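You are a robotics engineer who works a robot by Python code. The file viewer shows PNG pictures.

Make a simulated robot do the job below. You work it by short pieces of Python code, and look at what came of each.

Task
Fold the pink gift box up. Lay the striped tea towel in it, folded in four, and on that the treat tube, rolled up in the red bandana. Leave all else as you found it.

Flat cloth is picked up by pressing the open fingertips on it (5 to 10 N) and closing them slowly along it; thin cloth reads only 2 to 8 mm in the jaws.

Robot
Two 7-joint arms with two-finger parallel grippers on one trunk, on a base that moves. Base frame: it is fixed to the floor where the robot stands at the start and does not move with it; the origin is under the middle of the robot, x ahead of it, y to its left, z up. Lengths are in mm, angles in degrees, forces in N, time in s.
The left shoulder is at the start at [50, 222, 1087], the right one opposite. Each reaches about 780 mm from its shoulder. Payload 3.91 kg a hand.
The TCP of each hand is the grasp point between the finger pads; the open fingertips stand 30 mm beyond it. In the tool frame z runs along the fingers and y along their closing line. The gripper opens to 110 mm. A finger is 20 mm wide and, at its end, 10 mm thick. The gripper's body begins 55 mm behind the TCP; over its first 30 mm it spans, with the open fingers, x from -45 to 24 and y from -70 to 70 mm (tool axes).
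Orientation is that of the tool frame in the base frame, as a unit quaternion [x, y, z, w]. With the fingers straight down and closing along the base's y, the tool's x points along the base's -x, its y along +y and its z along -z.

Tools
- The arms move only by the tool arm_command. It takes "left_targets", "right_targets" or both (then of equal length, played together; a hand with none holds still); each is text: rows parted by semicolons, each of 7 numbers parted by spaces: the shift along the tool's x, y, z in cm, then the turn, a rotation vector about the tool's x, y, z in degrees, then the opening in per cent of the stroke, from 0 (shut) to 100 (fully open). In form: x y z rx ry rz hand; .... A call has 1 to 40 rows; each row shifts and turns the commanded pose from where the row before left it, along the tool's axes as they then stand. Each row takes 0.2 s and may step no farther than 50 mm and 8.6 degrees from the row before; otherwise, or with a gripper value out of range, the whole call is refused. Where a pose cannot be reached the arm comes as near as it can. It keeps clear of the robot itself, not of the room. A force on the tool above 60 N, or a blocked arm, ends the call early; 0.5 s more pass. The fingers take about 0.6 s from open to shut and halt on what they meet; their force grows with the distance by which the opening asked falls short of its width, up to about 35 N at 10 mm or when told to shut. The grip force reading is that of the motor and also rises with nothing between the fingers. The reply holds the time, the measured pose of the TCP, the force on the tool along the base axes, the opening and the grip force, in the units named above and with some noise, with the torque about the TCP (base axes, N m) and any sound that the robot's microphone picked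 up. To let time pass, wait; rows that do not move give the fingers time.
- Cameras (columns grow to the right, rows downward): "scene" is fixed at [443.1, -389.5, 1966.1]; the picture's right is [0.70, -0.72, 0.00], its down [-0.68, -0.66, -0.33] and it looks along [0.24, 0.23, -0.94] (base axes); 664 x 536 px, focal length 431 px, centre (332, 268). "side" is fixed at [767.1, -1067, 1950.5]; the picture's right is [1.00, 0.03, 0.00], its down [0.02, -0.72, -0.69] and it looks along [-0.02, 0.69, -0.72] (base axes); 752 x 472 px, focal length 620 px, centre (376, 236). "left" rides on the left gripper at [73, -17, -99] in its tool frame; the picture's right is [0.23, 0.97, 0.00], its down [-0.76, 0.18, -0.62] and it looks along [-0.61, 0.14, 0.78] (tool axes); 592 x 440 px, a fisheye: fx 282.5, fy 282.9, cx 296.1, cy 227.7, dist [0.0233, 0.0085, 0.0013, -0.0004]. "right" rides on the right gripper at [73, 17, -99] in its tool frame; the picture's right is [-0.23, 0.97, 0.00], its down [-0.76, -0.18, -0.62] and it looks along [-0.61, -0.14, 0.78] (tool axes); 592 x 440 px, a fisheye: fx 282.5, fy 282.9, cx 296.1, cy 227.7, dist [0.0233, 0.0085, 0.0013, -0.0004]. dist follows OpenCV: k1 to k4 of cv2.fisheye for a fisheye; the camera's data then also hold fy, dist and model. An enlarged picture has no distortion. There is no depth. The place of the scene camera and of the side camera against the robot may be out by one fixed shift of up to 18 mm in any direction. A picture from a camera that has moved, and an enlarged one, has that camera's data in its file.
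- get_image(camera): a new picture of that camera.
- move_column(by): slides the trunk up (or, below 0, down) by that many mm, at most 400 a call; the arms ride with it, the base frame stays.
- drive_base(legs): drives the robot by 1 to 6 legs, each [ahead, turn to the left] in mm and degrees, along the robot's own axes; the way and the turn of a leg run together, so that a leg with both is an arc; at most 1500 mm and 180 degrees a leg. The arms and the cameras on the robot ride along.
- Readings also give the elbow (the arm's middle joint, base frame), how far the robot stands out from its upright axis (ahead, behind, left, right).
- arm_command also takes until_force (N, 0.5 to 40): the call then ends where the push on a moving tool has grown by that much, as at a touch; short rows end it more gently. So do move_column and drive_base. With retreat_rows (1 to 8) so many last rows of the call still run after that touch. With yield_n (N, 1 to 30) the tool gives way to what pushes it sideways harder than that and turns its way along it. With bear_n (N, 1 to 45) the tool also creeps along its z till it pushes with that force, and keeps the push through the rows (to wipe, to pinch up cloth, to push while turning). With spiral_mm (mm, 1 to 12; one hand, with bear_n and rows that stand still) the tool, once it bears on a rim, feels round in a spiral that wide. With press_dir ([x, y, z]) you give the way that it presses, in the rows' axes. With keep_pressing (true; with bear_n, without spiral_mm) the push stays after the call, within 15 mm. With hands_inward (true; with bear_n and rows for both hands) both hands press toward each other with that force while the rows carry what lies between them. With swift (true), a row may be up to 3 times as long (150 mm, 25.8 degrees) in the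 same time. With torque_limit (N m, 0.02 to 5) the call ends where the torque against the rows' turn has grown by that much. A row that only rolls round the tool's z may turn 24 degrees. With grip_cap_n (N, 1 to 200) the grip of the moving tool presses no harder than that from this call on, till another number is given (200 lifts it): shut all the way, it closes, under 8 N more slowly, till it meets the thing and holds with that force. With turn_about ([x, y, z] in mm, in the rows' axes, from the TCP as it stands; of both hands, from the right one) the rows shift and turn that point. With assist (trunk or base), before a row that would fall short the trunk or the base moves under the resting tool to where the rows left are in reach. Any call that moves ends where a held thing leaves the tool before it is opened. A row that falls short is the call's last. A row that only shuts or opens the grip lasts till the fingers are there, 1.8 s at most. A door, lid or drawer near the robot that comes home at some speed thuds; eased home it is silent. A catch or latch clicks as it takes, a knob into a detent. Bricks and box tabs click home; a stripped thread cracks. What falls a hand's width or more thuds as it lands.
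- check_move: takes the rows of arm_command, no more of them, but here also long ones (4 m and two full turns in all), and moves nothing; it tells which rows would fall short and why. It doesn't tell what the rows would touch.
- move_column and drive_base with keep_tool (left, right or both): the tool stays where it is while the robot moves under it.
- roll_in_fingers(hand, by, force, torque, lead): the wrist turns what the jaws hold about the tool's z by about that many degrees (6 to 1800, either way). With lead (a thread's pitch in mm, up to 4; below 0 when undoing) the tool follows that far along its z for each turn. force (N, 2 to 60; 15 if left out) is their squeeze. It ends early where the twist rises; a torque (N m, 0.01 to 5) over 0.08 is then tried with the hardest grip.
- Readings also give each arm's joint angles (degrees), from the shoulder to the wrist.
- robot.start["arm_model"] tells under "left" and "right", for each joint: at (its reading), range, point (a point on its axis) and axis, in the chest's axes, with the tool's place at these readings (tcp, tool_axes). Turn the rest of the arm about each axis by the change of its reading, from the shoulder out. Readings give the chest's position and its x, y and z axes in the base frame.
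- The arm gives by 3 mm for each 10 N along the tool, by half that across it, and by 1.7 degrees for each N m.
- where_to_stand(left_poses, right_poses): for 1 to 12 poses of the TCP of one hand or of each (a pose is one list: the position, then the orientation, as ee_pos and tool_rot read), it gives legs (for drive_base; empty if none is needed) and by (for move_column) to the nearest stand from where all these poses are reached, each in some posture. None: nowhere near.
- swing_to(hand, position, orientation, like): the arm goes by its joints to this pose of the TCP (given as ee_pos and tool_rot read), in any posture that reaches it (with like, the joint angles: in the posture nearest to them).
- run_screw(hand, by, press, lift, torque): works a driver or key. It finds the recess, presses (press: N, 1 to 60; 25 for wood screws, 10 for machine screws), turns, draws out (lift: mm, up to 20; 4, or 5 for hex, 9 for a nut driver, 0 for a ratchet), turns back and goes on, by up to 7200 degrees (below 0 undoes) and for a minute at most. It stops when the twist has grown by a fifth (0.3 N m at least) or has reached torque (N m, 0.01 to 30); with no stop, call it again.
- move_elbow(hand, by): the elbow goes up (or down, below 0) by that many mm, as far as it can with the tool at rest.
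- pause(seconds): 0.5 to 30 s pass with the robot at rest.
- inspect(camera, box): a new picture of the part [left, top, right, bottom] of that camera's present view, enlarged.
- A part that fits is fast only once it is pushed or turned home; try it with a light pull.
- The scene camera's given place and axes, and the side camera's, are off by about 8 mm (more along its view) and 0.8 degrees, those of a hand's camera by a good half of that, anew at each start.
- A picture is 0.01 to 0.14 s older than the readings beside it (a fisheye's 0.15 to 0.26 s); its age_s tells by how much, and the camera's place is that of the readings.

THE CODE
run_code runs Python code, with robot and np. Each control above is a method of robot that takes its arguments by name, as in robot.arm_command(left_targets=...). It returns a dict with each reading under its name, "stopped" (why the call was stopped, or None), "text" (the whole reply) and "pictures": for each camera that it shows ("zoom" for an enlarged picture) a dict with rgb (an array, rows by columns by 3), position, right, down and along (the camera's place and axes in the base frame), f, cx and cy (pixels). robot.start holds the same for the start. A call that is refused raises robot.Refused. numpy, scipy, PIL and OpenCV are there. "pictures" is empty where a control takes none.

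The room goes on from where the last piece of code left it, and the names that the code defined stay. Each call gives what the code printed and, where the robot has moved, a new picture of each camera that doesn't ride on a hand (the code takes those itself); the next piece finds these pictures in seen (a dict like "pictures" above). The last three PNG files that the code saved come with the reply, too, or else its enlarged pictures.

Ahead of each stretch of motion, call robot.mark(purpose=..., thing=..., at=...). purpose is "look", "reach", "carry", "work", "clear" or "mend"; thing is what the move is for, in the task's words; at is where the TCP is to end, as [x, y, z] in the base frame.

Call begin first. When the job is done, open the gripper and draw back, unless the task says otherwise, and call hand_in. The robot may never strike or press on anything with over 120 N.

Request:
begin()

```text
The code runs in /workdir/runs/start0.
time_s: 0.0
left_ee_pos: [296.4, 170.7, 1089.6]
left_tool_rot: [-0.002, 1.0, -0.001, 0.0]
left_wrist_force: [0.0, 0.0, 0.0]
left_ft_torque: [0.0, 0.0, 0.0]
left_gripper_width: 109.9
left_grasp_force: 0.0
left_joint angles: [125.6, 50.4, -87.2, 122.5, 126.0, -102.1, 76.9]
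left_elbow: [216.0, 439.0, 1207.0]
right_ee_pos: [391.4, -100.4, 1094.3]
right_tool_rot: [0.003, 1.0, 0.003, -0.001]
right_wrist_force: [0.0, 0.0, 0.0]
right_ft_torque: [0.0, 0.0, 0.0]
right_gripper_width: 109.9
right_grasp_force: 0.0
right_joint angles: [124.0, 31.2, -95.1, 98.6, -59.1, 97.7, -111.3]
right_elbow: [271.0, -358.9, 1234.0]
trunk travel left (down, up): [-329.0, 153.0]
robot x, y, heading: [1.2, 0.5, 0.2]
stands out: [440.0, 290.0, 500.0, 420.0]
chest position: [-0.0, -0.0, 1087.1]
chest axes: [[1.0, 0.0, 0.0], [0.0, 1.0, 0.0], [0.0, 0.0, 1.0]]
at 0 s; pictures: scene, side
```

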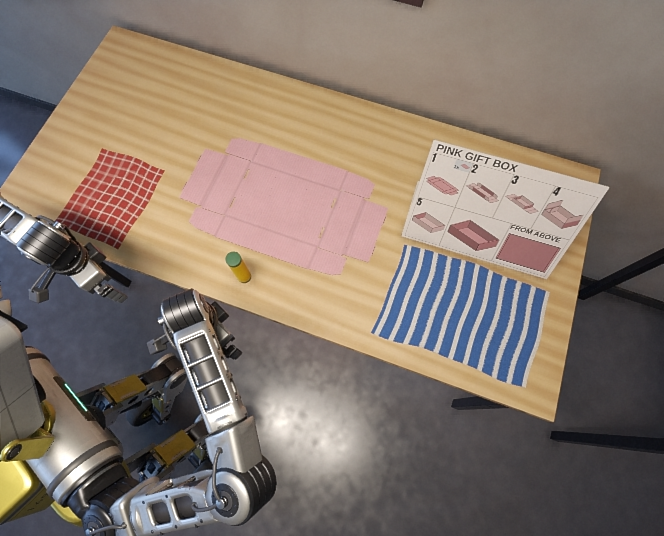

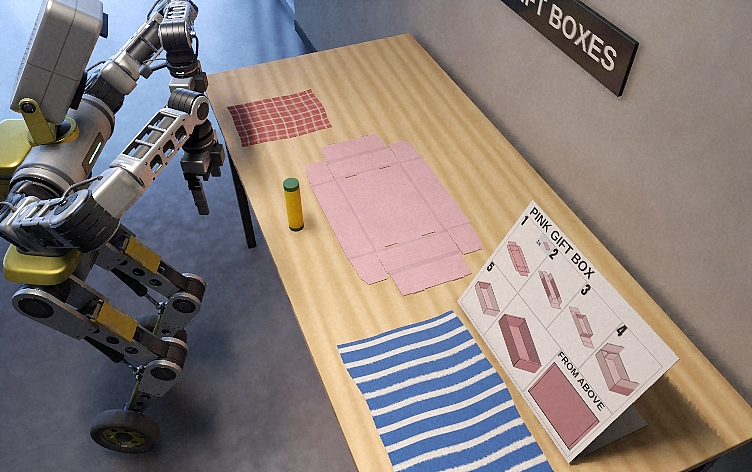

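```python
from PIL import Image
import json
print(robot.start.keys())
print(json.dumps(robot.start["arm_model"],default=str))
def sv(p,name):
    Image.fromarray(p['rgb']).save(name)
r=robot.inspect(camera="scene",box=[395,130,615,290]); sv(r['pictures']['zoom'],'a.png')
print({k:v for k,v in r['pictures']['zoom'].items() if k!='rgb'}, r['pictures']['zoom']['rgb'].shape)
r=robot.inspect(camera="scene",box=[170,120,400,300]); sv(r['pictures']['zoom'],'b.png')
r=robot.inspect(camera="side",box=[290,120,500,310]); sv(r['pictures']['zoom'],'c.png')
```

```text
dict_keys(['stopped', 'text', 'time_s', 'left_ee_pos', 'left_tool_rot', 'left_wrist_force', 'left_ft_torque', 'left_gripper_width', 'left_grasp_force', 'left_joint angles', 'left_elbow', 'right_ee_pos', 'right_tool_rot', 'right_wrist_force', 'right_ft_torque', 'right_gripper_width', 'right_grasp_force', 'right_joint angles', 'right_elbow', 'trunk travel left (down, up)', 'robot x, y, heading', 'stands out', 'chest position', 'chest axes', 'pictures', 'arm_model'])
{"left": {"at": [125.58, 50.38, -87.23, 122.51, 125.99, -102.11, 76.87], "range": [[-66.0, 170.0], [-23.0, 147.0], [-147.0, 147.0], [2.0, 144.0], [-164.0, 164.0], [-115.0, 115.0], [-172.0, 172.0]], "point": [[50.0, 157.8, 0.0], [50.0, 222.2, 0.0], [96.3, 291.0, 33.1], [216.3, 438.7, 120.2], [252.2, 357.2, 151.1], [296.3, 171.0, 192.5], [296.4, 170.9, 137.5]], "axis": [[0.0, -1.0, 0.0], [-0.5819, 0.0, 0.8133], [-0.5186, -0.7703, -0.3711], [0.6115, -0.0308, -0.7907], [-0.2252, 0.9512, -0.2112], [-0.9731, -0.2304, -0.0003], [-0.0006, 0.0013, 1.0]], "slides": [false, false, false, false, false, false, false], "tcp": [296.4, 170.7, 2.5], "tool_axes": [[-1.0, -0.0034, -0.0006], [-0.0034, 1.0, -0.0013], [0.0006, -0.0013, -1.0]]}, "right": {"at": [123.97, 31.15, -95.09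, 98.58, -59.14, 97.69, -111.25], "range": [[-66.0, 170.0], [-23.0, 147.0], [-147.0, 147.0], [2.0, 144.0], [-164.0, 164.0], [-115.0, 115.0], [-172.0, 172.0]], "point": [[50.0, -157.8, 0.0], [50.0, -222.2, 0.0], [113.4, -268.4, 42.7], [270.8, -359.1, 146.6], [319.9, -282.0, 169.6], [391.6, -101.9, 197.2], [391.5, -101.4, 142.2]], "axis": [[0.0, -1.0, 0.0], [0.5587, 0.0, -0.8294], [0.7098, -0.5173, 0.4781], [-0.5184, 0.0759, 0.8517], [0.3657, 0.92, 0.1406], [-0.9295, 0.3689, 0.0037], [-0.0009, 0.0077, -1.0]], "slides": [false, false, false, false, false, false, false], "tcp": [391.4, -100.4, 7.2], "tool_axes": [[-1.0, 0.0069, 0.0009], [0.0069, 0.9999, 0.0077], [-0.0009, 0.0077, -1.0]]}}
{'position': array([ 443.1, -389.5, 1966.1]), 'right': array([ 0.697 , -0.7171,  0.    ]), 'down': array([-0.6764, -0.6574, -0.3322]), 'along': array([ 0.2382,  0.2315, -0.9432]), 'f': 1300.0, 'cx': -190.1, 'cy': 443.1, 'age_s': 0.103} (536, 664, 3)
at 0 s; pictures: a.png, b.png, c.png
```

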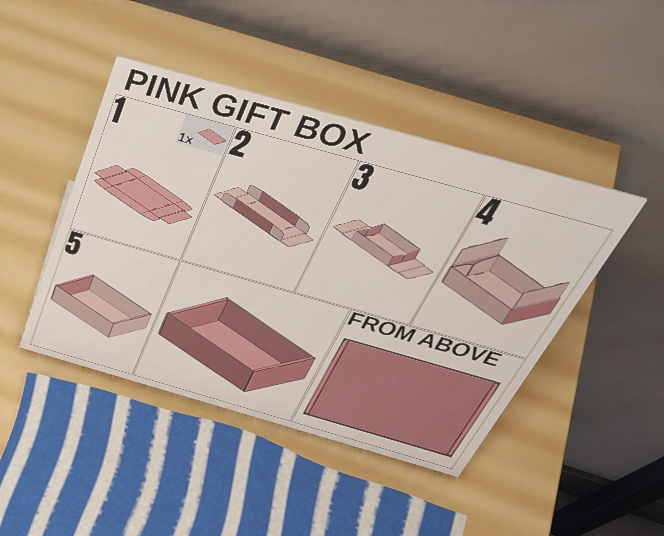

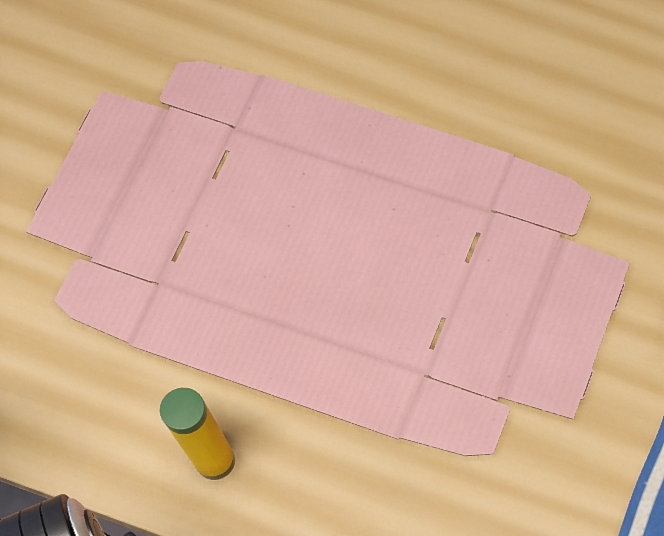

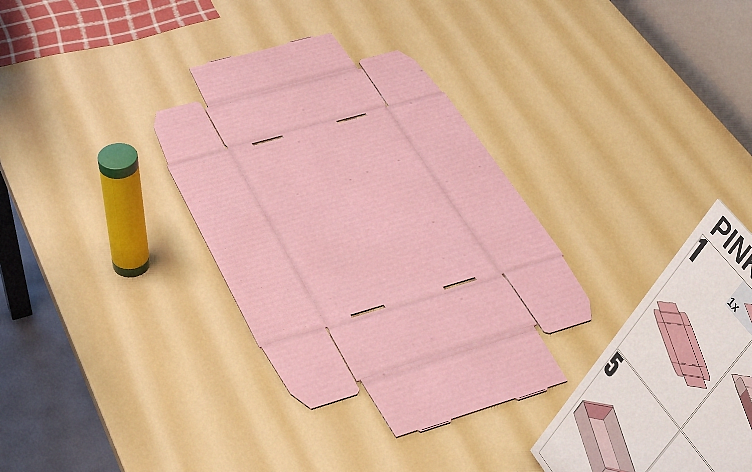

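```python
r=robot.inspect(camera="scene",box=[415,150,515,230]); sv(r['pictures']['zoom'],'a.png')
r=robot.inspect(camera="scene",box=[495,170,595,250]); sv(r['pictures']['zoom'],'b.png')
r=robot.inspect(camera="side",box=[470,220,660,420]); sv(r['pictures']['zoom'],'c.png')
```

```text
at 0 s; pictures: a.png, b.png, c.png
```

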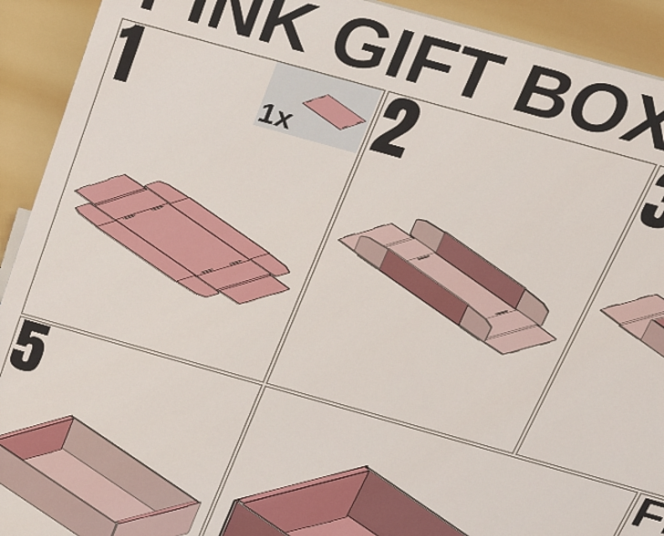

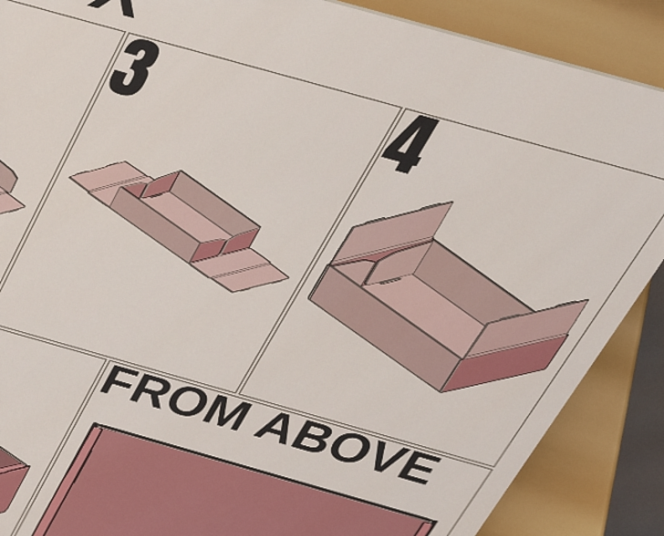

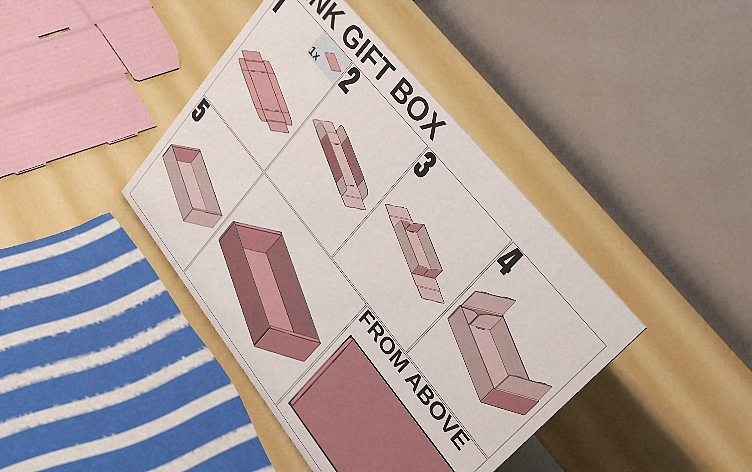

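```python
import cv2
from scipy.spatial.transform import Rotation as Rot
from scipy.optimize import least_squares
np.set_printoptions(precision=1,suppress=True,linewidth=160)
def ray(p,u,v):
    if 'dist' in p and p.get('dist') is not None and p.get('model','')!='' and 'fish' in str(p.get('model')):
        K=np.array([[p['f'],0,p['cx']],[0,p['fy'],p['cy']],[0,0,1.]])
        xd=(u-p['cx'])/p['f']; yd=(v-p['cy'])/p['fy']; td=np.hypot(xd,yd); th=td; k=p['dist']
        for _ in range(20): th=td/(1+k[0]*th**2+k[1]*th**4+k[2]*th**6+k[3]*th**8)
        s=np.sin(th)/max(td,1e-9)
        d=np.array(p['right'])*xd*s+np.array(p['down'])*yd*s+np.array(p['along'])*np.cos(th)
    else:
        d=np.array(p['right'])*(u-p['cx'])/p['f']+np.array(p['down'])*(v-p['cy'])/p['f']+np.array(p['along'])
    return np.array(p['position'],float),d/np.linalg.norm(d)
def proj(p,X):
    X=np.asarray(X,float)-np.array(p['position'])
    x=X@np.array(p['right']); y=X@np.array(p['down']); z=X@np.array(p['along'])
    if 'dist' in p and 'fish' in str(p.get('model')):
        k=p['dist']; r=np.hypot(x,y); th=np.arctan2(r,z); td=th*(1+k[0]*th**2+k[1]*th**4+k[2]*th**6+k[3]*th**8)
        s=td/np.maximum(r,1e-9)
        return np.stack([p['cx']+p['f']*x*s,p['cy']+p['fy']*y*s],-1)
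    return np.stack([p['cx']+p['f']*x/z,p['cy']+p['f']*y/z],-1)
def onz(p,u,v,z):
    o,d=ray(p,u,v); return o+d*(z-o[2])/d[2]
def tri(*obs):
    A=np.zeros((3,3));b=np.zeros(3);rs=[]
    for p,u,v in obs:
        o,d=ray(p,u,v);M=np.eye(3)-np.outer(d,d);A+=M;b+=M@o;rs.append((o,M))
    X=np.linalg.solve(A,b)
    return X,[np.linalg.norm(M@(X-o)) for o,M in rs]
zs=robot.inspect(camera="scene",box=[170,120,400,300])['pictures']['zoom']
zd=robot.inspect(camera="side",box=[290,120,500,310])['pictures']['zoom']
prs={'slotFarL':((221,165),(351,118)),'slotNearL':((180,246),(267,140)),'slotFarR':((472,248),(459,283)),'slotNearR':((437,333),(368,310)),
'cornerNL':((158,283),(227,147)),'cornerFL':((234,127),(387,105)),'cornerFR':((492,211),(503,274)),'cornerNR':((427,377),(327,327)),
'endRN':((575,418),(397,437)),'endRF':((629,260),(567,381)),'endLN':((27,233),(190,69)),'endLF':((103,92),(331,33)),'tubetop':((183,409),(118,156))}
for k,(a,b) in prs.items(): print(k,*tri((zs,*a),(zd,*b)))
l=robot.get_image(camera='left'); rr=robot.get_image(camera='right')
print({k:v for k,v in l['pictures']['left'].items() if k!='rgb'})
sv(l['pictures']['left'],'a.png'); sv(rr['pictures']['right'],'b.png')
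```

```text
slotFarL [757.9 275.7 839.1] [np.float64(5.116094821707882), np.float64(5.116094821707772)]
slotNearL [665.7 235.9 838.3] [np.float64(5.226057043391031), np.float64(5.226057043390974)]
slotFarR [871.8  23.  835.8] [np.float64(4.918706314566495), np.float64(4.918706314566725)]
slotNearR [780.1 -17.7 836. ] [np.float64(4.677532890027565), np.float64(4.677532890027309)]
cornerNL [622.5 219.1 841.1] [np.float64(4.946502945295466), np.float64(4.946502945295538)]
cornerFL [798.3 300.1 839. ] [np.float64(5.082104094935589), np.float64(5.082104094935569)]
cornerFR [917.1  38.2 834.8] [np.float64(4.966422372992339), np.float64(4.966422372992308)]
cornerNR [739.7 -44.  838. ] [np.float64(4.207820653180072), np.float64(4.2078206531799065)]
endRN [ 809.1 -176.5  835.2] [np.float64(5.174541946782038), np.float64(5.174541946782103)]
endRF [ 972.6 -100.5  832.8] [np.float64(6.499655473576785), np.float64(6.499655473576988)]
endLN [568.  360.1 837.4] [np.float64(4.204256808846407), np.float64(4.20425680884616)]
endLF [730.6 431.5 840.1] [np.float64(4.546808332372361), np.float64(4.5468083323723265)]
tubetop [537.5  39.2 981.8] [np.float64(3.7471385282764698), np.float64(3.7471385282763245)]
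{'position': array([ 222.3,  153.9, 1188.7]), 'right': array([-0.2,  1. , -0. ]), 'down': array([0.8, 0.2, 0.6]), 'along': array([ 0.6,  0.1, -0.8]), 'f': 282.5, 'cx': 296.1, 'cy': 227.7, 'fy': 282.9, 'dist': array([ 0.,  0.,  0., -0.]), 'model': 'fisheye', 'age_s': 0.204}
at 0 s; pictures: a.png, b.png
```

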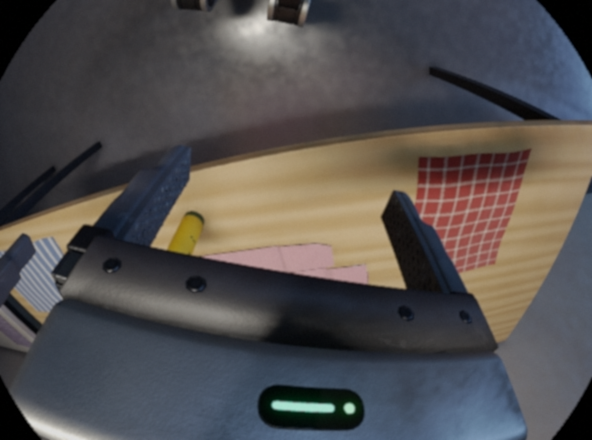

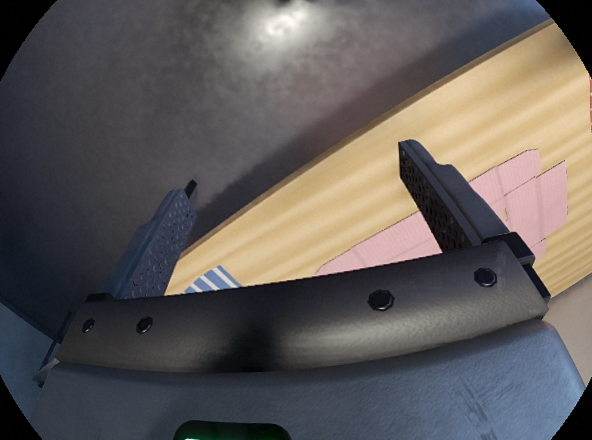

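```python
def ortho(p,x0,x1,y0,y1,z,s=1.0,grid=50,ang=0,org=(0,0)):
    # image: up = +x, left = +y  (optionally in rotated frame)
    xs=np.arange(x1,x0,-1/s); ys=np.arange(y1,y0,-1/s)
    X,Y=np.meshgrid(xs,ys,indexing='ij')
    c,sn=np.cos(np.radians(ang)),np.sin(np.radians(ang))
    P=np.stack([org[0]+c*X-sn*Y,org[1]+sn*X+c*Y,np.full_like(X,z)],-1)
    uv=proj(p,P).astype(np.float32)
    im=cv2.remap(p['rgb'],uv[...,0],uv[...,1],cv2.INTER_CUBIC)
    im=np.ascontiguousarray(im)
    if grid:
        ov=im.copy()
        for x in np.arange(np.ceil(x0/grid)*grid,x1,grid):
            r=int(round((x1-x)*s)); cv2.line(ov,(0,r),(im.shape[1],r),(0,0,0),1); cv2.putText(im,str(int(x)),(2,r-2),0,0.4,(0,0,255),1);cv2.putText(ov,str(int(x)),(2,r-2),0,0.4,(0,0,255),1)
        for y in np.arange(np.ceil(y0/grid)*grid,y1,grid):
            r=int(round((y1-y)*s)); cv2.line(ov,(r,0),(r,im.shape[0]),(0,0,0),1); cv2.putText(im,str(int(y)),(r+2,12),0,0.4,(0,0,255),1);cv2.putText(ov,str(int(y)),(r+2,12),0,0.4,(0,0,255),1)
        im=cv2.addWeighted(im,0.75,ov,0.25,0)
    return im
S0=robot.get_image(camera='scene')['pictures']['scene']; D0=robot.get_image(camera='side')['pictures']['side']
Image.fromarray(ortho(S0,0,1500,-900,1000,836,0.6,100)).save('a.png')
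Image.fromarray(ortho(D0,0,1500,-900,1000,836,0.6,100)).save('b.png')
```

```text
at 0 s; pictures: a.png, b.png
```

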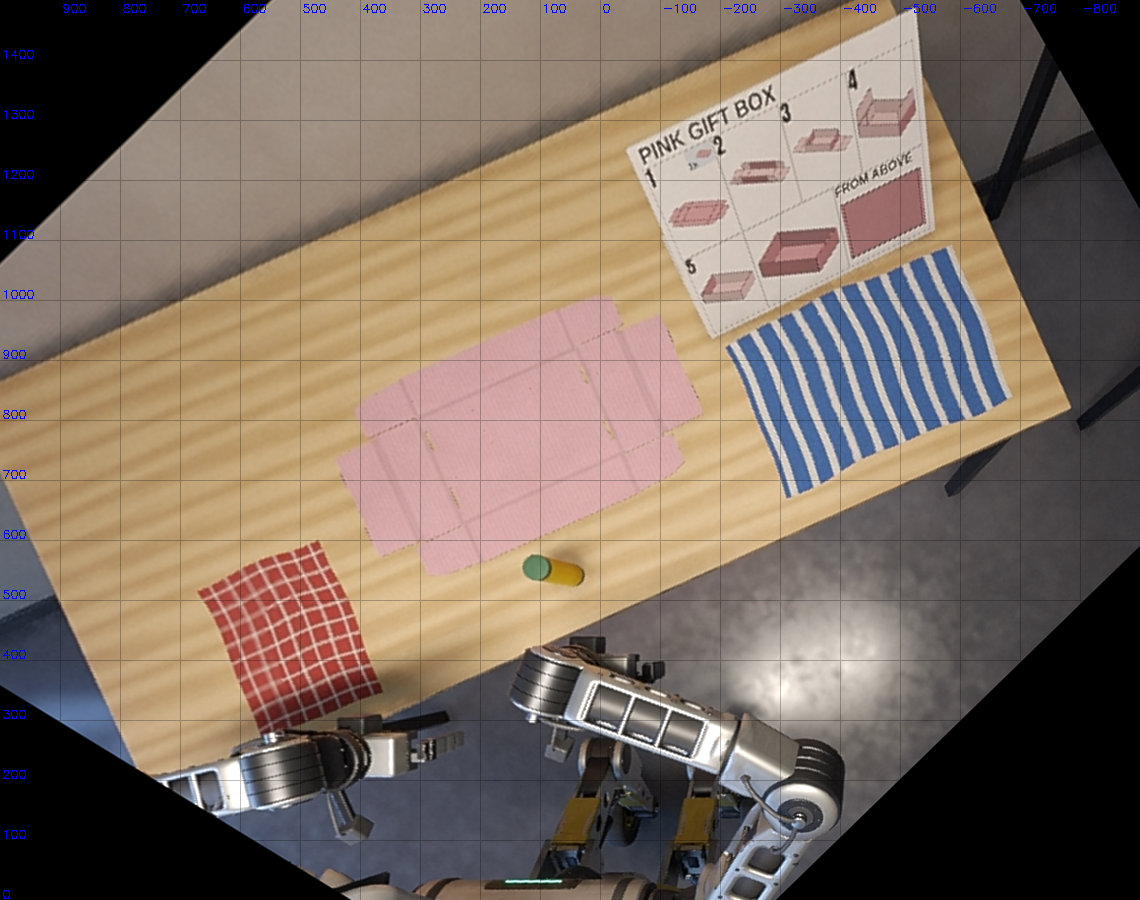

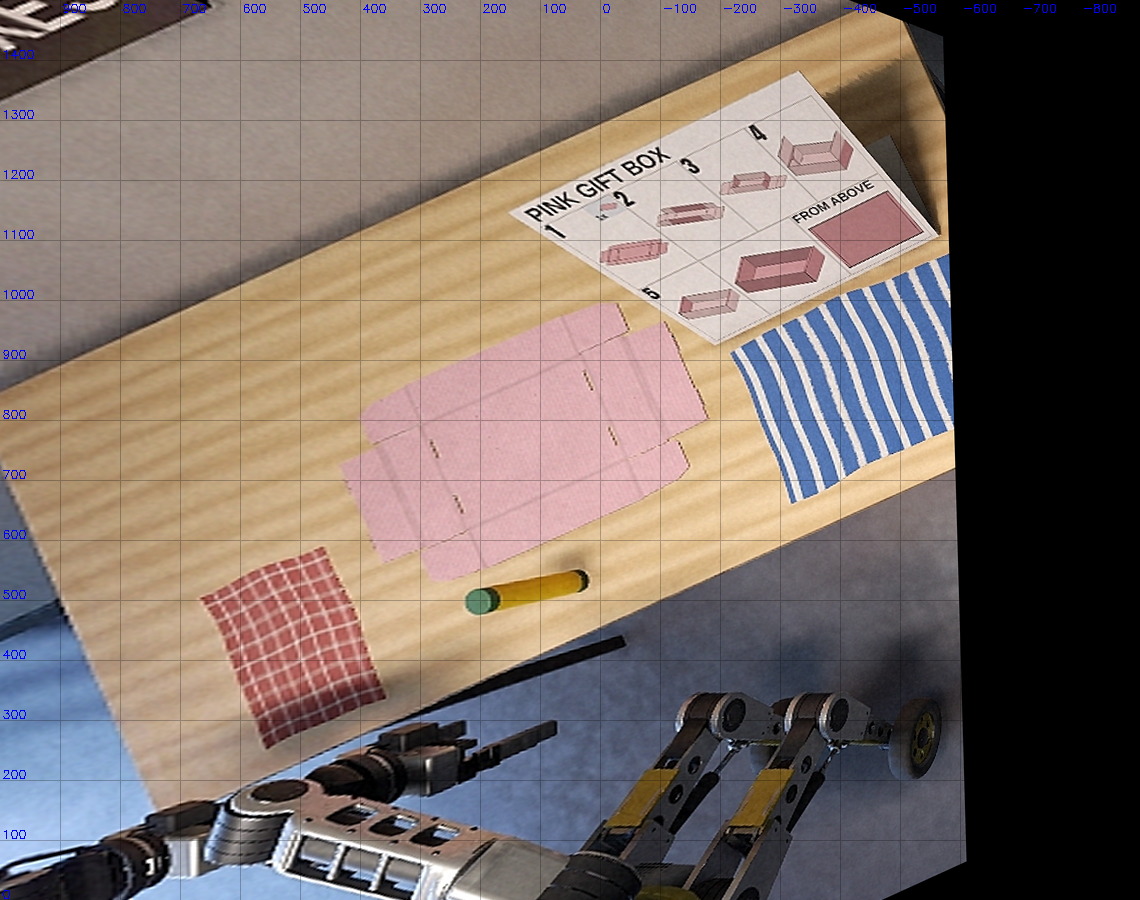

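```python
def zoom(cam,X,w=None):
    p=S0 if cam=='scene' else D0
    u,v=proj(p,X); W,H=(664,536) if cam=='scene' else (752,472)
    w=w or W/6; h=w*H/W
    l=min(max(0,u-w/2),W-w); t=min(max(0,v-h/2),H-h)
    return robot.inspect(camera=cam,box=[int(l),int(t),int(l+w),int(t+h)])['pictures']['zoom']
z1=zoom('side',[850,-90,836]); sv(z1,'a.png')
z2=zoom('side',[650,300,836]); sv(z2,'b.png')
z3=zoom('scene',[850,-70,836]); sv(z3,'c.png')
```

```text
at 0 s; pictures: a.png, b.png, c.png
```

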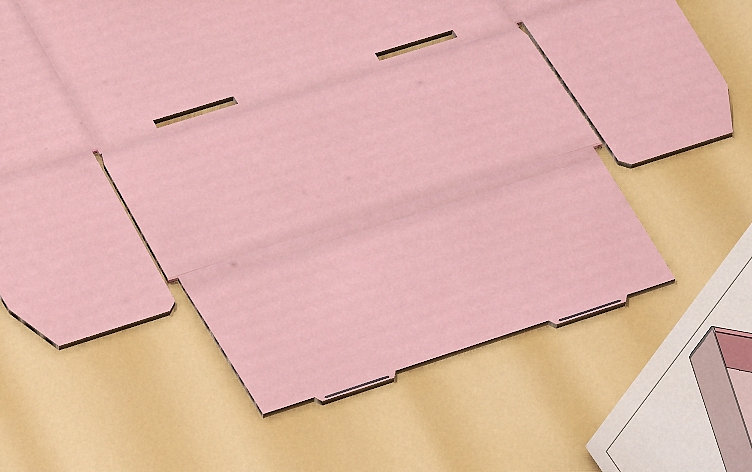

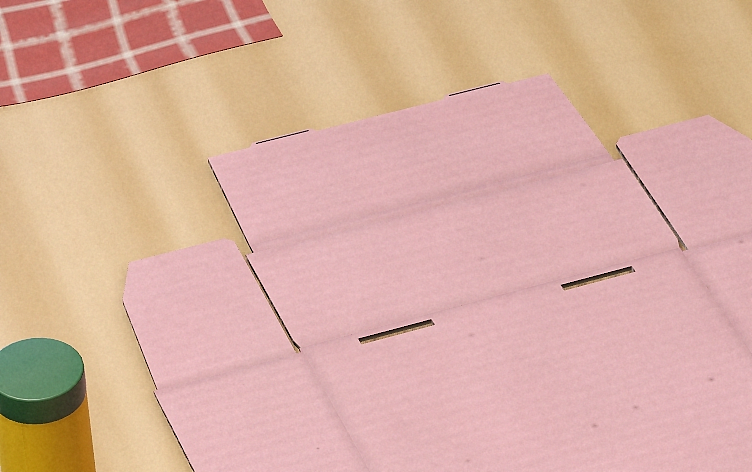

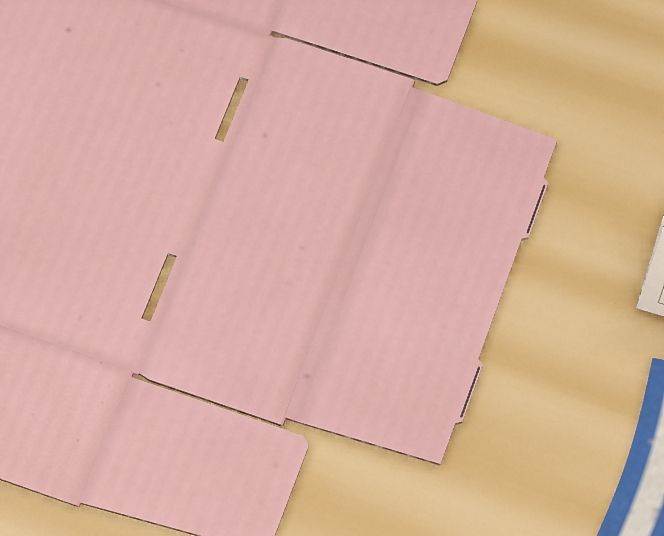

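```python
def mosaic(cam,x0,x1,y0,y1,z,s,ang,org,grid=20,zoomf=4):
    p0=S0 if cam=='scene' else D0
    W,H=(664,536) if cam=='scene' else (752,472)
    xs=np.arange(x1,x0,-1/s); ys=np.arange(y1,y0,-1/s)
    X,Y=np.meshgrid(xs,ys,indexing='ij')
    c,sn=np.cos(np.radians(ang)),np.sin(np.radians(ang))
    P=np.stack([org[0]+c*X-sn*Y,org[1]+sn*X+c*Y,np.full_like(X,z)],-1)
    uv=proj(p0,P); out=np.zeros(X.shape+(3,),np.uint8); done=np.zeros(X.shape,bool)
    w,h=W/zoomf,H/zoomf
    u0,u1,v0,v1=max(0,uv[...,0].min()-2),min(W,uv[...,0].max()),max(0,uv[...,1].min()-2),min(H,uv[...,1].max())
    for l in np.arange(u0,u1,w*0.9):
        for t in np.arange(v0,v1,h*0.9):
            l2=min(l,W-w);t2=min(t,H-h)
            m=(uv[...,0]>l2)&(uv[...,0]<l2+w)&(uv[...,1]>t2)&(uv[...,1]<t2+h)&~done
            if not m.any(): continue
            zp=robot.inspect(camera=cam,box=[int(l2),int(t2),int(l2+w),int(t2+h)])['pictures']['zoom']
            q=proj(zp,P).astype(np.float32)
            im=cv2.remap(zp['rgb'],q[...,0],q[...,1],cv2.INTER_LINEAR)
            ok=(q[...,0]>1)&(q[...,0]<W-2)&(q[...,1]>1)&(q[...,1]<H-2)&~done
            out[ok]=im[ok]; done|=ok
    return gridon(out,x0,x1,y0,y1,s,grid)
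def gridon(im,x0,x1,y0,y1,s,grid):
    im=np.ascontiguousarray(im)
    if not grid: return im
    ov=im.copy()
    for x in np.arange(np.ceil(x0/grid)*grid,x1,grid):
        r=int(round((x1-x)*s)); cv2.line(ov,(0,r),(im.shape[1],r),(0,0,0),1)
        for I in (im,ov): cv2.putText(I,str(int(x)),(2,r-2),0,0.4,(0,0,255),1)
    for y in np.arange(np.ceil(y0/grid)*grid,y1,grid):
        r=int(round((y1-y)*s)); cv2.line(ov,(r,0),(r,im.shape[0]),(0,0,0),1)
        for I in (im,ov): cv2.putText(I,str(int(y)),(r+2,12),0,0.4,(0,0,255),1)
    return cv2.addWeighted(im,0.82,ov,0.18,0)
for k,(a,b) in prs.items(): print(k,onz(zs,*a,838),onz(zd,*b,838))
Image.fromarray(mosaic('scene',-200,200,-320,320,838,2,24.3,(773,131))).save('a.png')
```

```text
slotFarL [763.  279.8 838. ] [753.9 272.3 838. ]
slotNearL [670.5 239.3 838. ] [661.6 231.8 838. ]
slotFarR [875.8  24.9 838. ] [867.4  16.8 838. ]
slotNearR [783.9 -15.9 838. ] [776.2 -23.1 838. ]
cornerNL [627.5 223.8 838. ] [618.2 218.7 838. ]
cornerFL [803.4 304.2 838. ] [794.3 296.4 838. ]
cornerFR [920.6  39.8 838. ] [912.4  30.8 838. ]
cornerNR [743.7 -41.9 838. ] [736.2 -47.1 838. ]
endRN [ 813.1 -174.6  838. ] [ 804.5 -182.3  838. ]
endRF [976.8 -98.5 838. ] [ 966.  -110.1  838. ]
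endLN [571.6 362.4 838. ] [564.8 355.7 838. ]
endLF [735.3 436.4 838. ] [727.  429.7 838. ]
tubetop [555.1 104.1 838. ] [500.  200.3 838. ]
at 0 s; pictures: a.png
```

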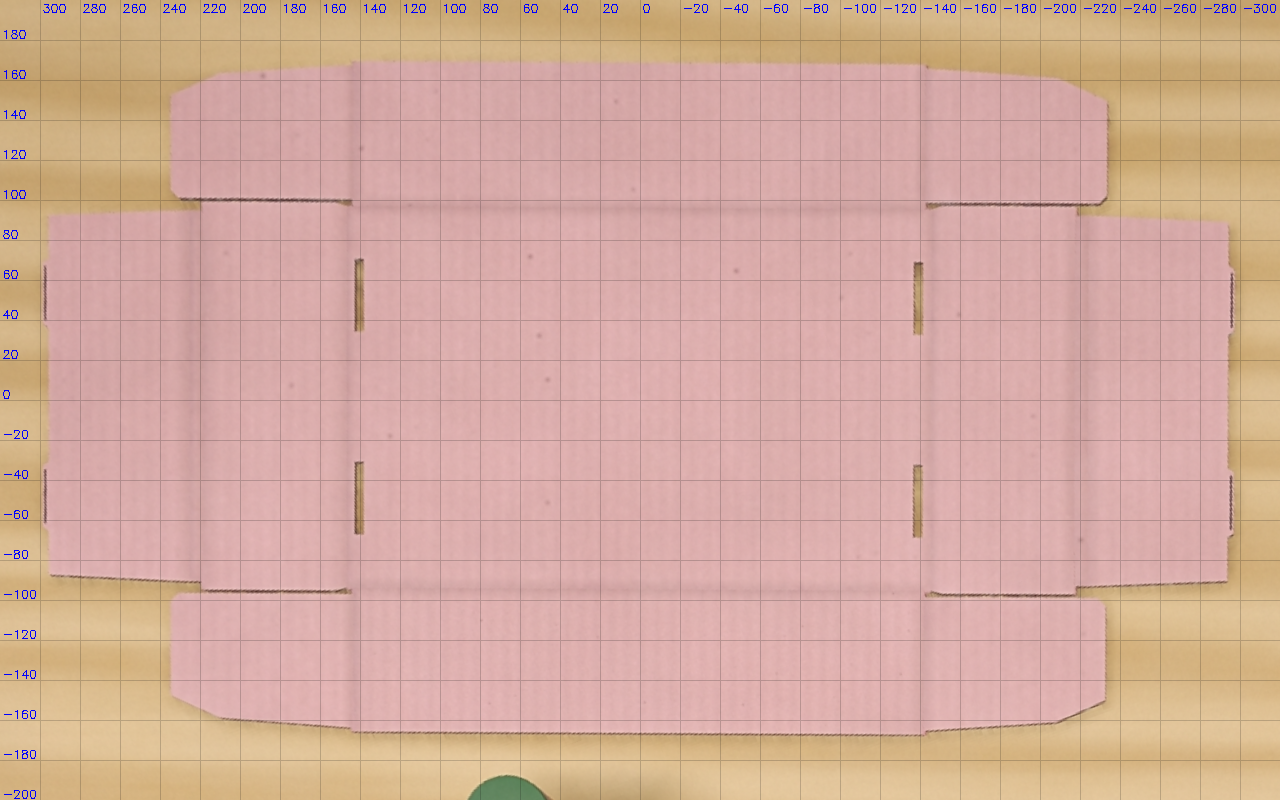

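```python
za=robot.inspect(camera="scene",box=[0,270,330,536])['pictures']['zoom']; sv(za,'a.png')
zb=robot.inspect(camera="side",box=[0,0,380,240])['pictures']['zoom']; sv(zb,'b.png')
zc=robot.inspect(camera="side",box=[0,220,380,472])['pictures']['zoom']; sv(zc,'c.png')
```

```text
at 0 s; pictures: a.png, b.png, c.png
```

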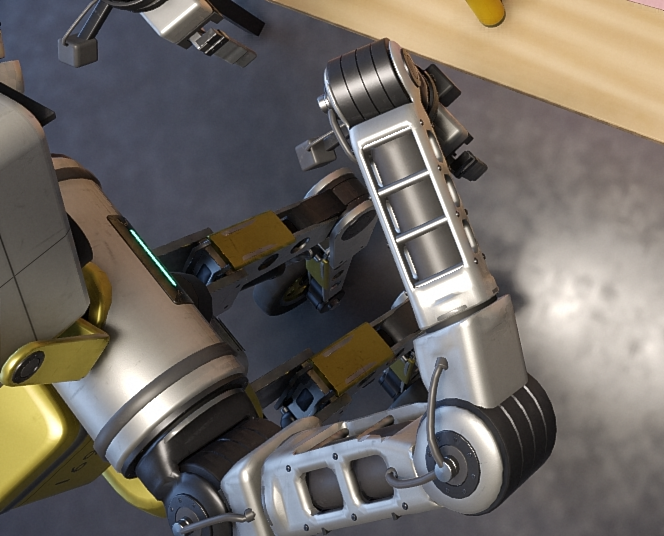

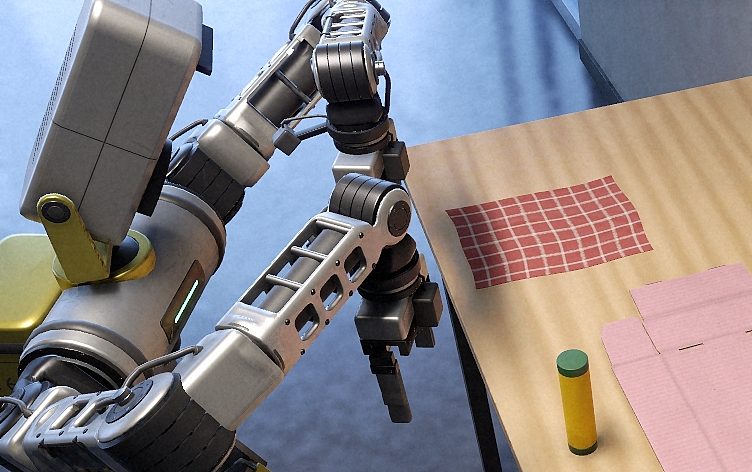

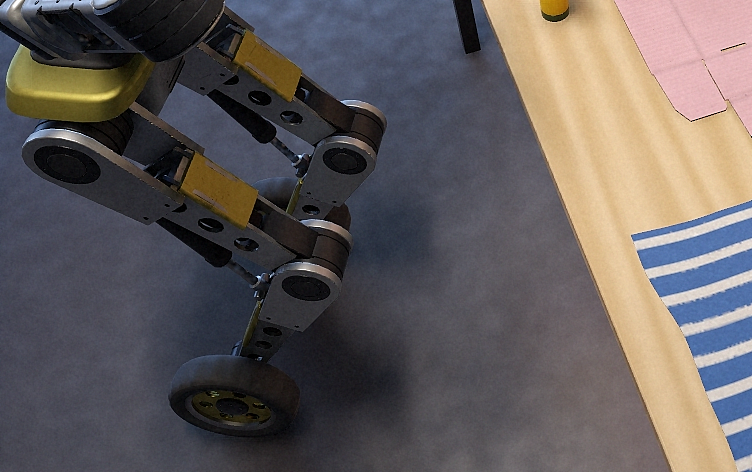

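```python
print('led',tri((za,152,257),(zb,187,299)))
print('kneeL',tri((za,345,190),(zc,355,115)))
print('tipR', proj(zb,np.array(robot.start['right_ee_pos'])+[0,-60,-30]), proj(zb,np.array(robot.start['right_ee_pos'])+[0,60,-30]))
print('tipL', proj(za,np.array(robot.start['left_ee_pos'])+[0,-60,-30]), proj(za,np.array(robot.start['left_ee_pos'])+[0,60,-30]))
def onplane(p,u,v,n,d):
    o,r=ray(p,u,v); n=np.array(n,float); return o+r*(d-o@n)/(r@n)
print('hip hub',onplane(zc,72,165,[0,1,0],-170),'knee hub',onplane(zc,306,287,[0,1,0],-170),'wheel',onplane(zc,232,406,[0,1,0],-200))
print('yellow front',onplane(zc,150,75,[0,1,0],-120))
Image.fromarray(mosaic('scene',-360,480,-1000,850,836,0.7,24.0,(773,131),grid=50,zoomf=2)).save('a.png')
Image.fromarray(mosaic('side',-360,480,-1000,850,836,0.7,24.0,(765,123),grid=50,zoomf=2)).save('b.png')
```

```text
led (array([ 124.4,   -8.3, 1100.7]), [np.float64(3.779152039979937), np.float64(3.7791520399799214)])
kneeL (array([190.5, 100.9, 534.5]), [np.float64(11.318826850774652), np.float64(11.31882685077474)])
tipR [405.2 421.4] [428.8 346.6]
tipL [241.1  63. ] [176.   -9.8]
hip hub [ -80.7 -170.   743.3] knee hub [ 154.6 -170.   457.7] wheel [ -43.5 -200.   127.5]
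yellow front [  46.4 -120.   866.9]
at 0 s; pictures: a.png, b.png
```

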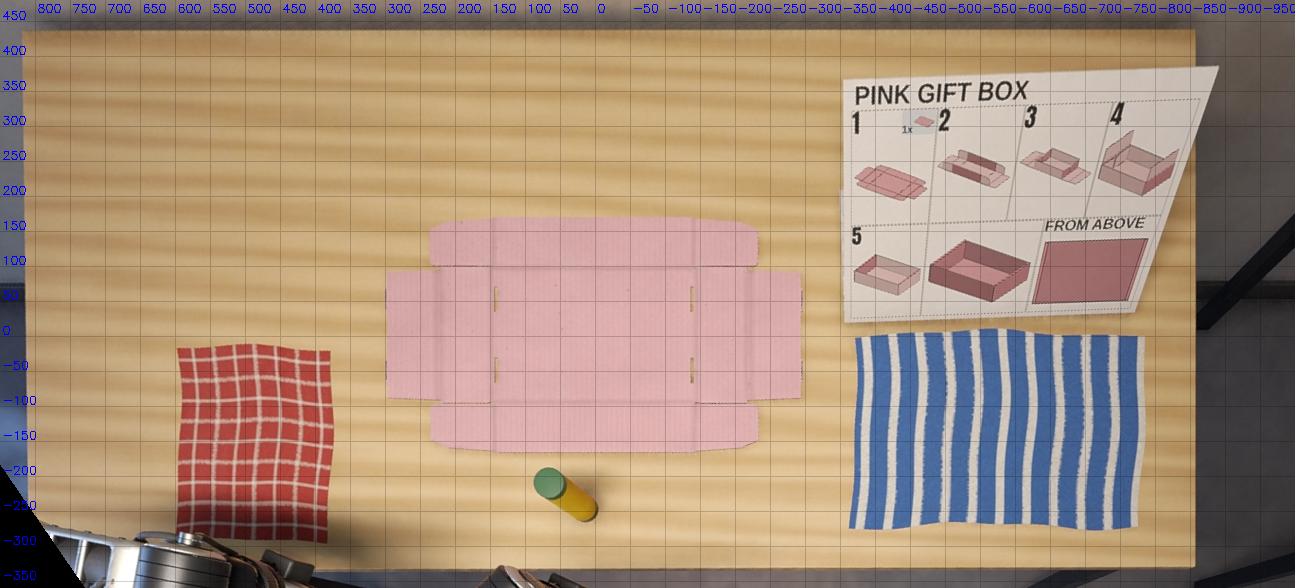

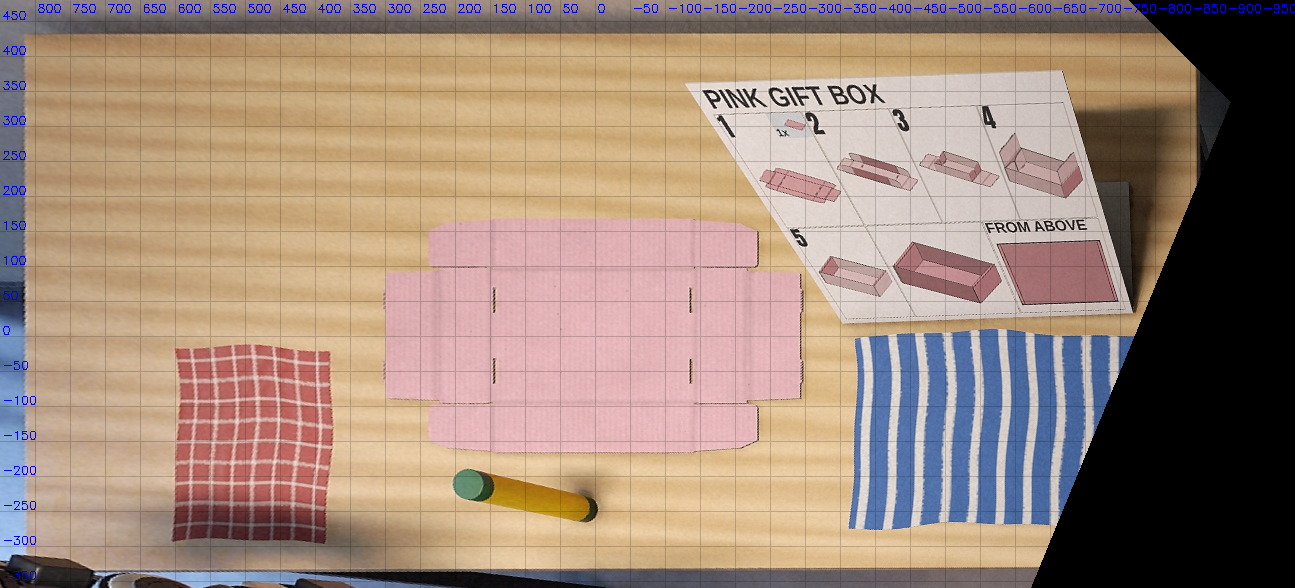

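```python
hl=robot.inspect(camera="left",box=[160,160,400,330])['pictures']['zoom']; sv(hl,'a.png')
hr=robot.inspect(camera="right",box=[430,120,590,260])['pictures']['zoom']; sv(hr,'b.png')
hl2=robot.inspect(camera="left",box=[380,110,580,290])['pictures']['zoom']; sv(hl2,'c.png')
print({k:v for k,v in hl.items() if k!='rgb'})
```

```text
{'position': array([ 222.3,  153.9, 1188.7]), 'right': array([-0.2,  1. , -0. ]), 'down': array([0.8, 0.2, 0.6]), 'along': array([ 0.6,  0.1, -0.8]), 'f': 626.8, 'cx': 340.3, 'cy': 250.4, 'age_s': 0.204}
at 0 s; pictures: a.png, b.png, c.png
```

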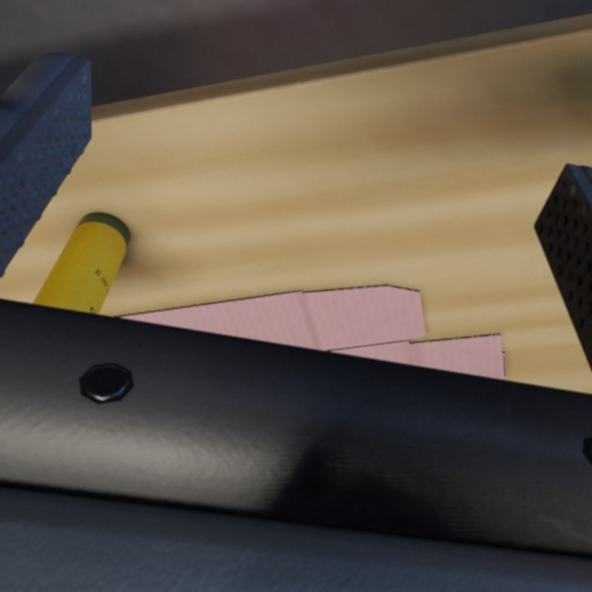

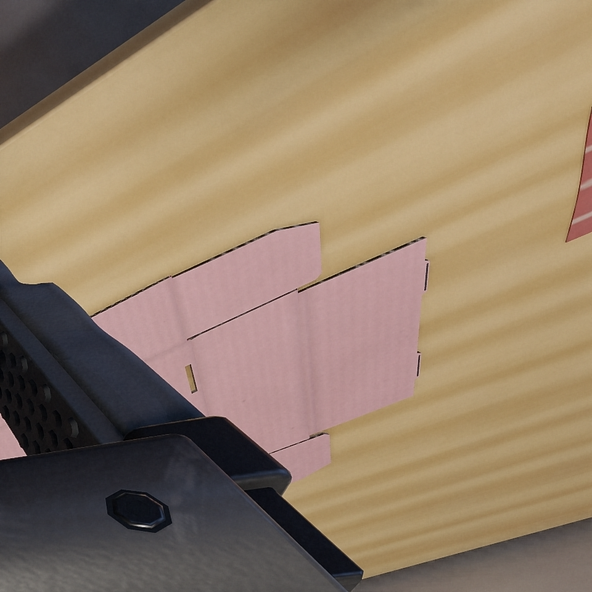

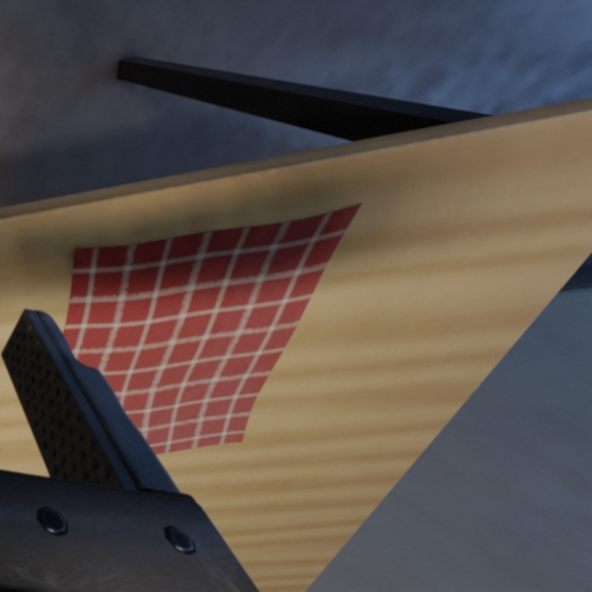

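```python
ANG=24.0; ORG=np.array([770.,128.,0])
Rb=Rot.from_euler('z',ANG,degrees=True).as_matrix()
def W(a,b=None,z=None):
    p=np.array(a,float) if b is None else np.array([a,b,z],float)
    return p@Rb.T+ORG
def Bx(P): return (np.array(P,float)-ORG)@Rb
for nm,a,b in [('endLN',(501,335),(426,237)),('earcorner',(420,290),(319,222)),('creaseNL',(302,292),(172,276)),('notch',(409,342),(297,291))]:
    X,e=tri((hl,*a),(hr,*b)); print(nm,Bx(X),e,Bx(onz(hl,*a,838)),Bx(onz(hr,*b,838)))
for nm,a in [('NR',(75,249)),('NL',(361,204)),('FL',(242,442))]:
    print(nm,Bx(onz(hl2,*a,836)))
print(Bx(onz(hr,566,242,836)))
print('edge',[Bx(onz(hl,*q,836)) for q in [(100,122),(350,75),(580,30)]],[Bx(onz(hr,*q,836)) for q in [(0,143),(205,5)]])
```

```text
endLN [-99.  305.7 836.8] [np.float64(3.462809039940148), np.float64(3.462809039940289)] [-105.5  305.1  838. ] [-95.2 306.7 838. ]
earcorner [-157.4  246.3  834.2] [np.float64(3.625538255621779), np.float64(3.625538255621704)] [-165.9  246.4  838. ] [-156.1  245.1  838. ]
creaseNL [-172.5  156.6  832.3] [np.float64(2.030327392382996), np.float64(2.0303273923829215)] [-180.2  158.5  838. ] [-174.9  154.6  838. ]
notch [-101.2  231.2  833.5] [np.float64(3.224965532581528), np.float64(3.2249655325816087)] [-110.9  231.6  838. ] [-101.4  229.7  838. ]
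NR [-307.   389.6  836. ]
NL [-304.5  600.7  836. ]
FL [-34.7 598.9 836. ]
[-24.6 391.1 836. ]
edge [array([-340.2,   66.4,  836. ]), array([-341.8,  224. ,  836. ]), array([-344.1,  355.7,  836. ])] [array([-343.4,   83.4,  836. ]), array([-341.8,  199.6,  836. ])]
at 0 s; pictures: none, as the robot has not moved
```

```python
from scipy.spatial.transform import Slerp
LAST=dict(robot.start); CMD={}; GR={'left':100.,'right':100.}
def upd(r):
    for k,v in r.items():
        if k not in('pictures',): LAST[k]=v
    return r
RB=Rot.from_euler('z',ANG,degrees=True)
RD=Rot.from_quat([0,1,0,0])
def Rt(yaw=0,la=0,lb=0):
    """tool rotation in box frame; yaw about vertical; la: body leans toward +A (deg); lb: body leans toward +B"""
    return Rot.from_euler('y',la,degrees=True)*Rot.from_euler('x',-lb,degrees=True)*Rot.from_euler('z',yaw,degrees=True)*RD
def meas(h): return Bx(LAST[h+'_ee_pos']), RB.inv()*Rot.from_quat(LAST[h+'_tool_rot'])
def sync(h=None):
    for k in ([h] if h else ['left','right']): CMD[k]=meas(k)
def st(r=None):
    if r is not None and r.get('stopped'): print('STOPPED:',r['stopped'])
    for h in('left','right'):
        p,R=meas(h); M=R.as_matrix()
        print(h,'p',p,'z',np.round(M[:,2],2).tolist(),'x',np.round(M[:,0],2).tolist(),'F',np.array(LAST[h+'_wrist_force'])@Rb,'w',LAST[h+'_gripper_width'],'g',LAST[h+'_grasp_force'],'j',np.round(LAST[h+'_joint angles']).astype(int).tolist(),'elb',np.round(Bx(LAST[h+'_elbow'])).astype(int).tolist())
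    if r is not None:
        for ln in r['text'].split('\n'):
            if not any(ln.startswith(s) for s in('left_','right_','chest','trunk','stands','robot x')): print('  >',ln)
def dense(h,wps,start=None,rnd=0):
    p0,R0=start or CMD[h]; g0=GR[h]; P=[p0];Rs=[R0];G=[g0]
    for w in wps:
        P.append(np.array(w[0],float) if w[0] is not None else P[-1]); Rs.append(w[1] if len(w)>1 and w[1] is not None else Rs[-1]); G.append(w[2] if len(w)>2 and w[2] is not None else G[-1])
    return np.array(P),Rs,np.array(G,float)
def plan(h,wps,v=40,w=7.5,n=None,smooth=0,ease=True,start=None):
    """list of (p,R,g) samples, one per row"""
    P,Rs,G=dense(h,wps,start)
    d=[max(np.linalg.norm(P[i+1]-P[i])/v,np.degrees((Rs[i].inv()*Rs[i+1]).magnitude())/w,abs(G[i+1]-G[i])/40,1e-3) for i in range(len(P)-1)]
    T=np.r_[0,np.cumsum(d)]; sl=Slerp(T,Rot.concatenate(Rs))
    N=n or int(np.ceil(T[-1]+(1 if ease and T[-1]>2 else 0)))
    s=np.arange(1,N+1,dtype=float)
    if ease and N>=4:
        st_=np.ones(N); st_[0]=.55; st_[-1]=.45; s=np.cumsum(st_)
    t=np.clip(s/s[-1]*T[-1],0,T[-1])
    def at(tt): return np.array([np.interp(tt,T,P[:,k]) for k in range(3)])
    out=[]
    for tt in t:
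        if smooth:
            k=min(smooth,tt,T[-1]-tt); p=np.mean([at(tt+x) for x in np.linspace(-k,k,9)],0)
        else: p=at(tt)
        out.append((p,sl(tt),float(np.interp(tt,T,G))))
    return out
def rows(h,S,start=None):
    p,R=start or CMD[h]; o=[]
    for q,Q,g in S:
        d=R.inv().apply(q-p)/10; rv=np.degrees((R.inv()*Q).as_rotvec())
        o.append(' '.join('%.4f'%x for x in [*d,*rv])+' %.1f'%g); p,R=q,Q
    return '; '.join(o)
def run(L=None,R=None,quiet=False,**kw):
    S={k:list(v) for k,v in(('left',L),('right',R)) if v}
    n=max(len(v) for v in S.values())
    for k in S: S[k]+= [S[k][-1]]*(n-len(S[k]))
    for i in range(0,n,40):
        a={k+'_targets':rows(k,S[k][i:i+40]) for k in S}
        r=upd(robot.arm_command(**a,**kw))
        for k in S:
            e=S[k][i:i+40][-1]; CMD[k]=(e[0],e[1]); GR[k]=e[2]
            p,Q=meas(k)
            if r.get('stopped') or 'bear_n' in kw or 'yield_n' in kw or np.linalg.norm(p-e[0])>8: 
                if not quiet: print('resync',k,p-e[0])
                sync(k)
        if r.get('stopped'): break
    if not quiet: st(r)
    return r
def chk(L=None,R=None):
    S={k:list(v) for k,v in(('left',L),('right',R)) if v}
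    n=max(len(v) for v in S.values())
    for k in S: S[k]+= [S[k][-1]]*(n-len(S[k]))
    if n>40:
        idx=np.round(np.linspace(0,n-1,40)).astype(int); S={k:[S[k][i] for i in idx] for k in S}
    r=robot.check_move(**{k+'_targets':rows(k,S[k]) for k in S}); print(r['text'][:900]); return r
def mark(pu,th,at): robot.mark(purpose=pu,thing=th,at=[float(round(x,1)) for x in W(at)])
def hold(h,n,g=None): return [(CMD[h][0],CMD[h][1],GR[h] if g is None else g)]*n
def cam(c): return robot.get_image(camera=c)['pictures'][c]
def robpos():
    x,y,hd=LAST['robot x, y, heading']; return Bx([x,y,0])[:2],hd-ANG
sync(); st(); print(robpos())
c,s_=np.cos(np.radians(24)),np.sin(np.radians(24))
mark('reach','treat tube',[-215,280,1090])
r=upd(robot.drive_base(legs=[[142,0],[118,23.8]])); sync(); print(r['text']); st(); print(robpos())
sv(cam('left'),'a.png'); sv(cam('right'),'b.png')
```

```text
left p [-415.3  231.6 1089.6] z [-0.0, -0.0, -1.0] x [-0.92, 0.4, 0.0] F [0. 0. 0.] w 109.9 g 0.0 j [126, 50, -87, 122, 126, -102, 77] elb [-380, 509, 1207]
right p [-438.8  -54.7 1094.3] z [0.0, 0.01, -1.0] x [-0.91, 0.41, 0.0] F [0. 0. 0.] w 109.9 g 0.0 j [124, 31, -95, 99, -59, 98, -111] elb [-654, -242, 1234]
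(array([-754.2,  196.2]), -23.8)
time_s: 2.8
left_ee_pos: [458.2, 299.9, 1089.0]
left_tool_rot: [-0.208, 0.978, -0.001, 0.0]
left_wrist_force: [-0.1, 0.7, 0.9]
left_ft_torque: [-0.02, -0.08, -0.13]
left_gripper_width: 109.9
left_grasp_force: 0.0
left_joint angles: [125.5, 50.4, -87.2, 122.6, 126.0, -102.0, 77.0]
left_elbow: [277.0, 513.0, 1207.0]
right_ee_pos: [654.6, 90.5, 1093.9]
right_tool_rot: [-0.203, 0.979, 0.003, -0.002]
right_wrist_force: [1.2, -0.2, -0.2]
right_ft_torque: [-0.02, 0.12, 0.12]
right_gripper_width: 109.9
right_grasp_force: 0.1
right_joint angles: [123.9, 31.2, -95.1, 98.7, -59.2, 97.7, -111.2]
right_elbow: [649.0, -195.0, 1233.0]
trunk travel left (down, up): [-329.0, 153.0]
robot x, y, heading: [256.3, 21.3, 24.0]
stands out: [440.0, 290.0, 500.0, 420.0]
chest position: [256.3, 24.2, 1087.1]
chest axes: [[0.9147, 0.404, -0.0002], [-0.404, 0.9147, -0.0003], [0.0, 0.0004, 1.0]]
left p [-214.9  283.9 1089. ] z [-0.0, -0.0, -1.0] x [-1.0, -0.0, 0.0] F [0.2 0.7 0.9] w 109.9 g 0.0 j [126, 50, -87, 123, 126, -102, 77] elb [-294, 552, 1207]
right p [-120.7   12.7 1093.9] z [-0.0, 0.01, -1.0] x [-1.0, 0.01, 0.0] F [ 1.  -0.7 -0.2] w 109.9 g 0.1 j [124, 31, -95, 99, -59, 98, -111] elb [-242, -246, 1233]
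(array([-512.7,  111.5]), 0.0)
at 3 s; pictures: scene, side, a.png, b.png
```

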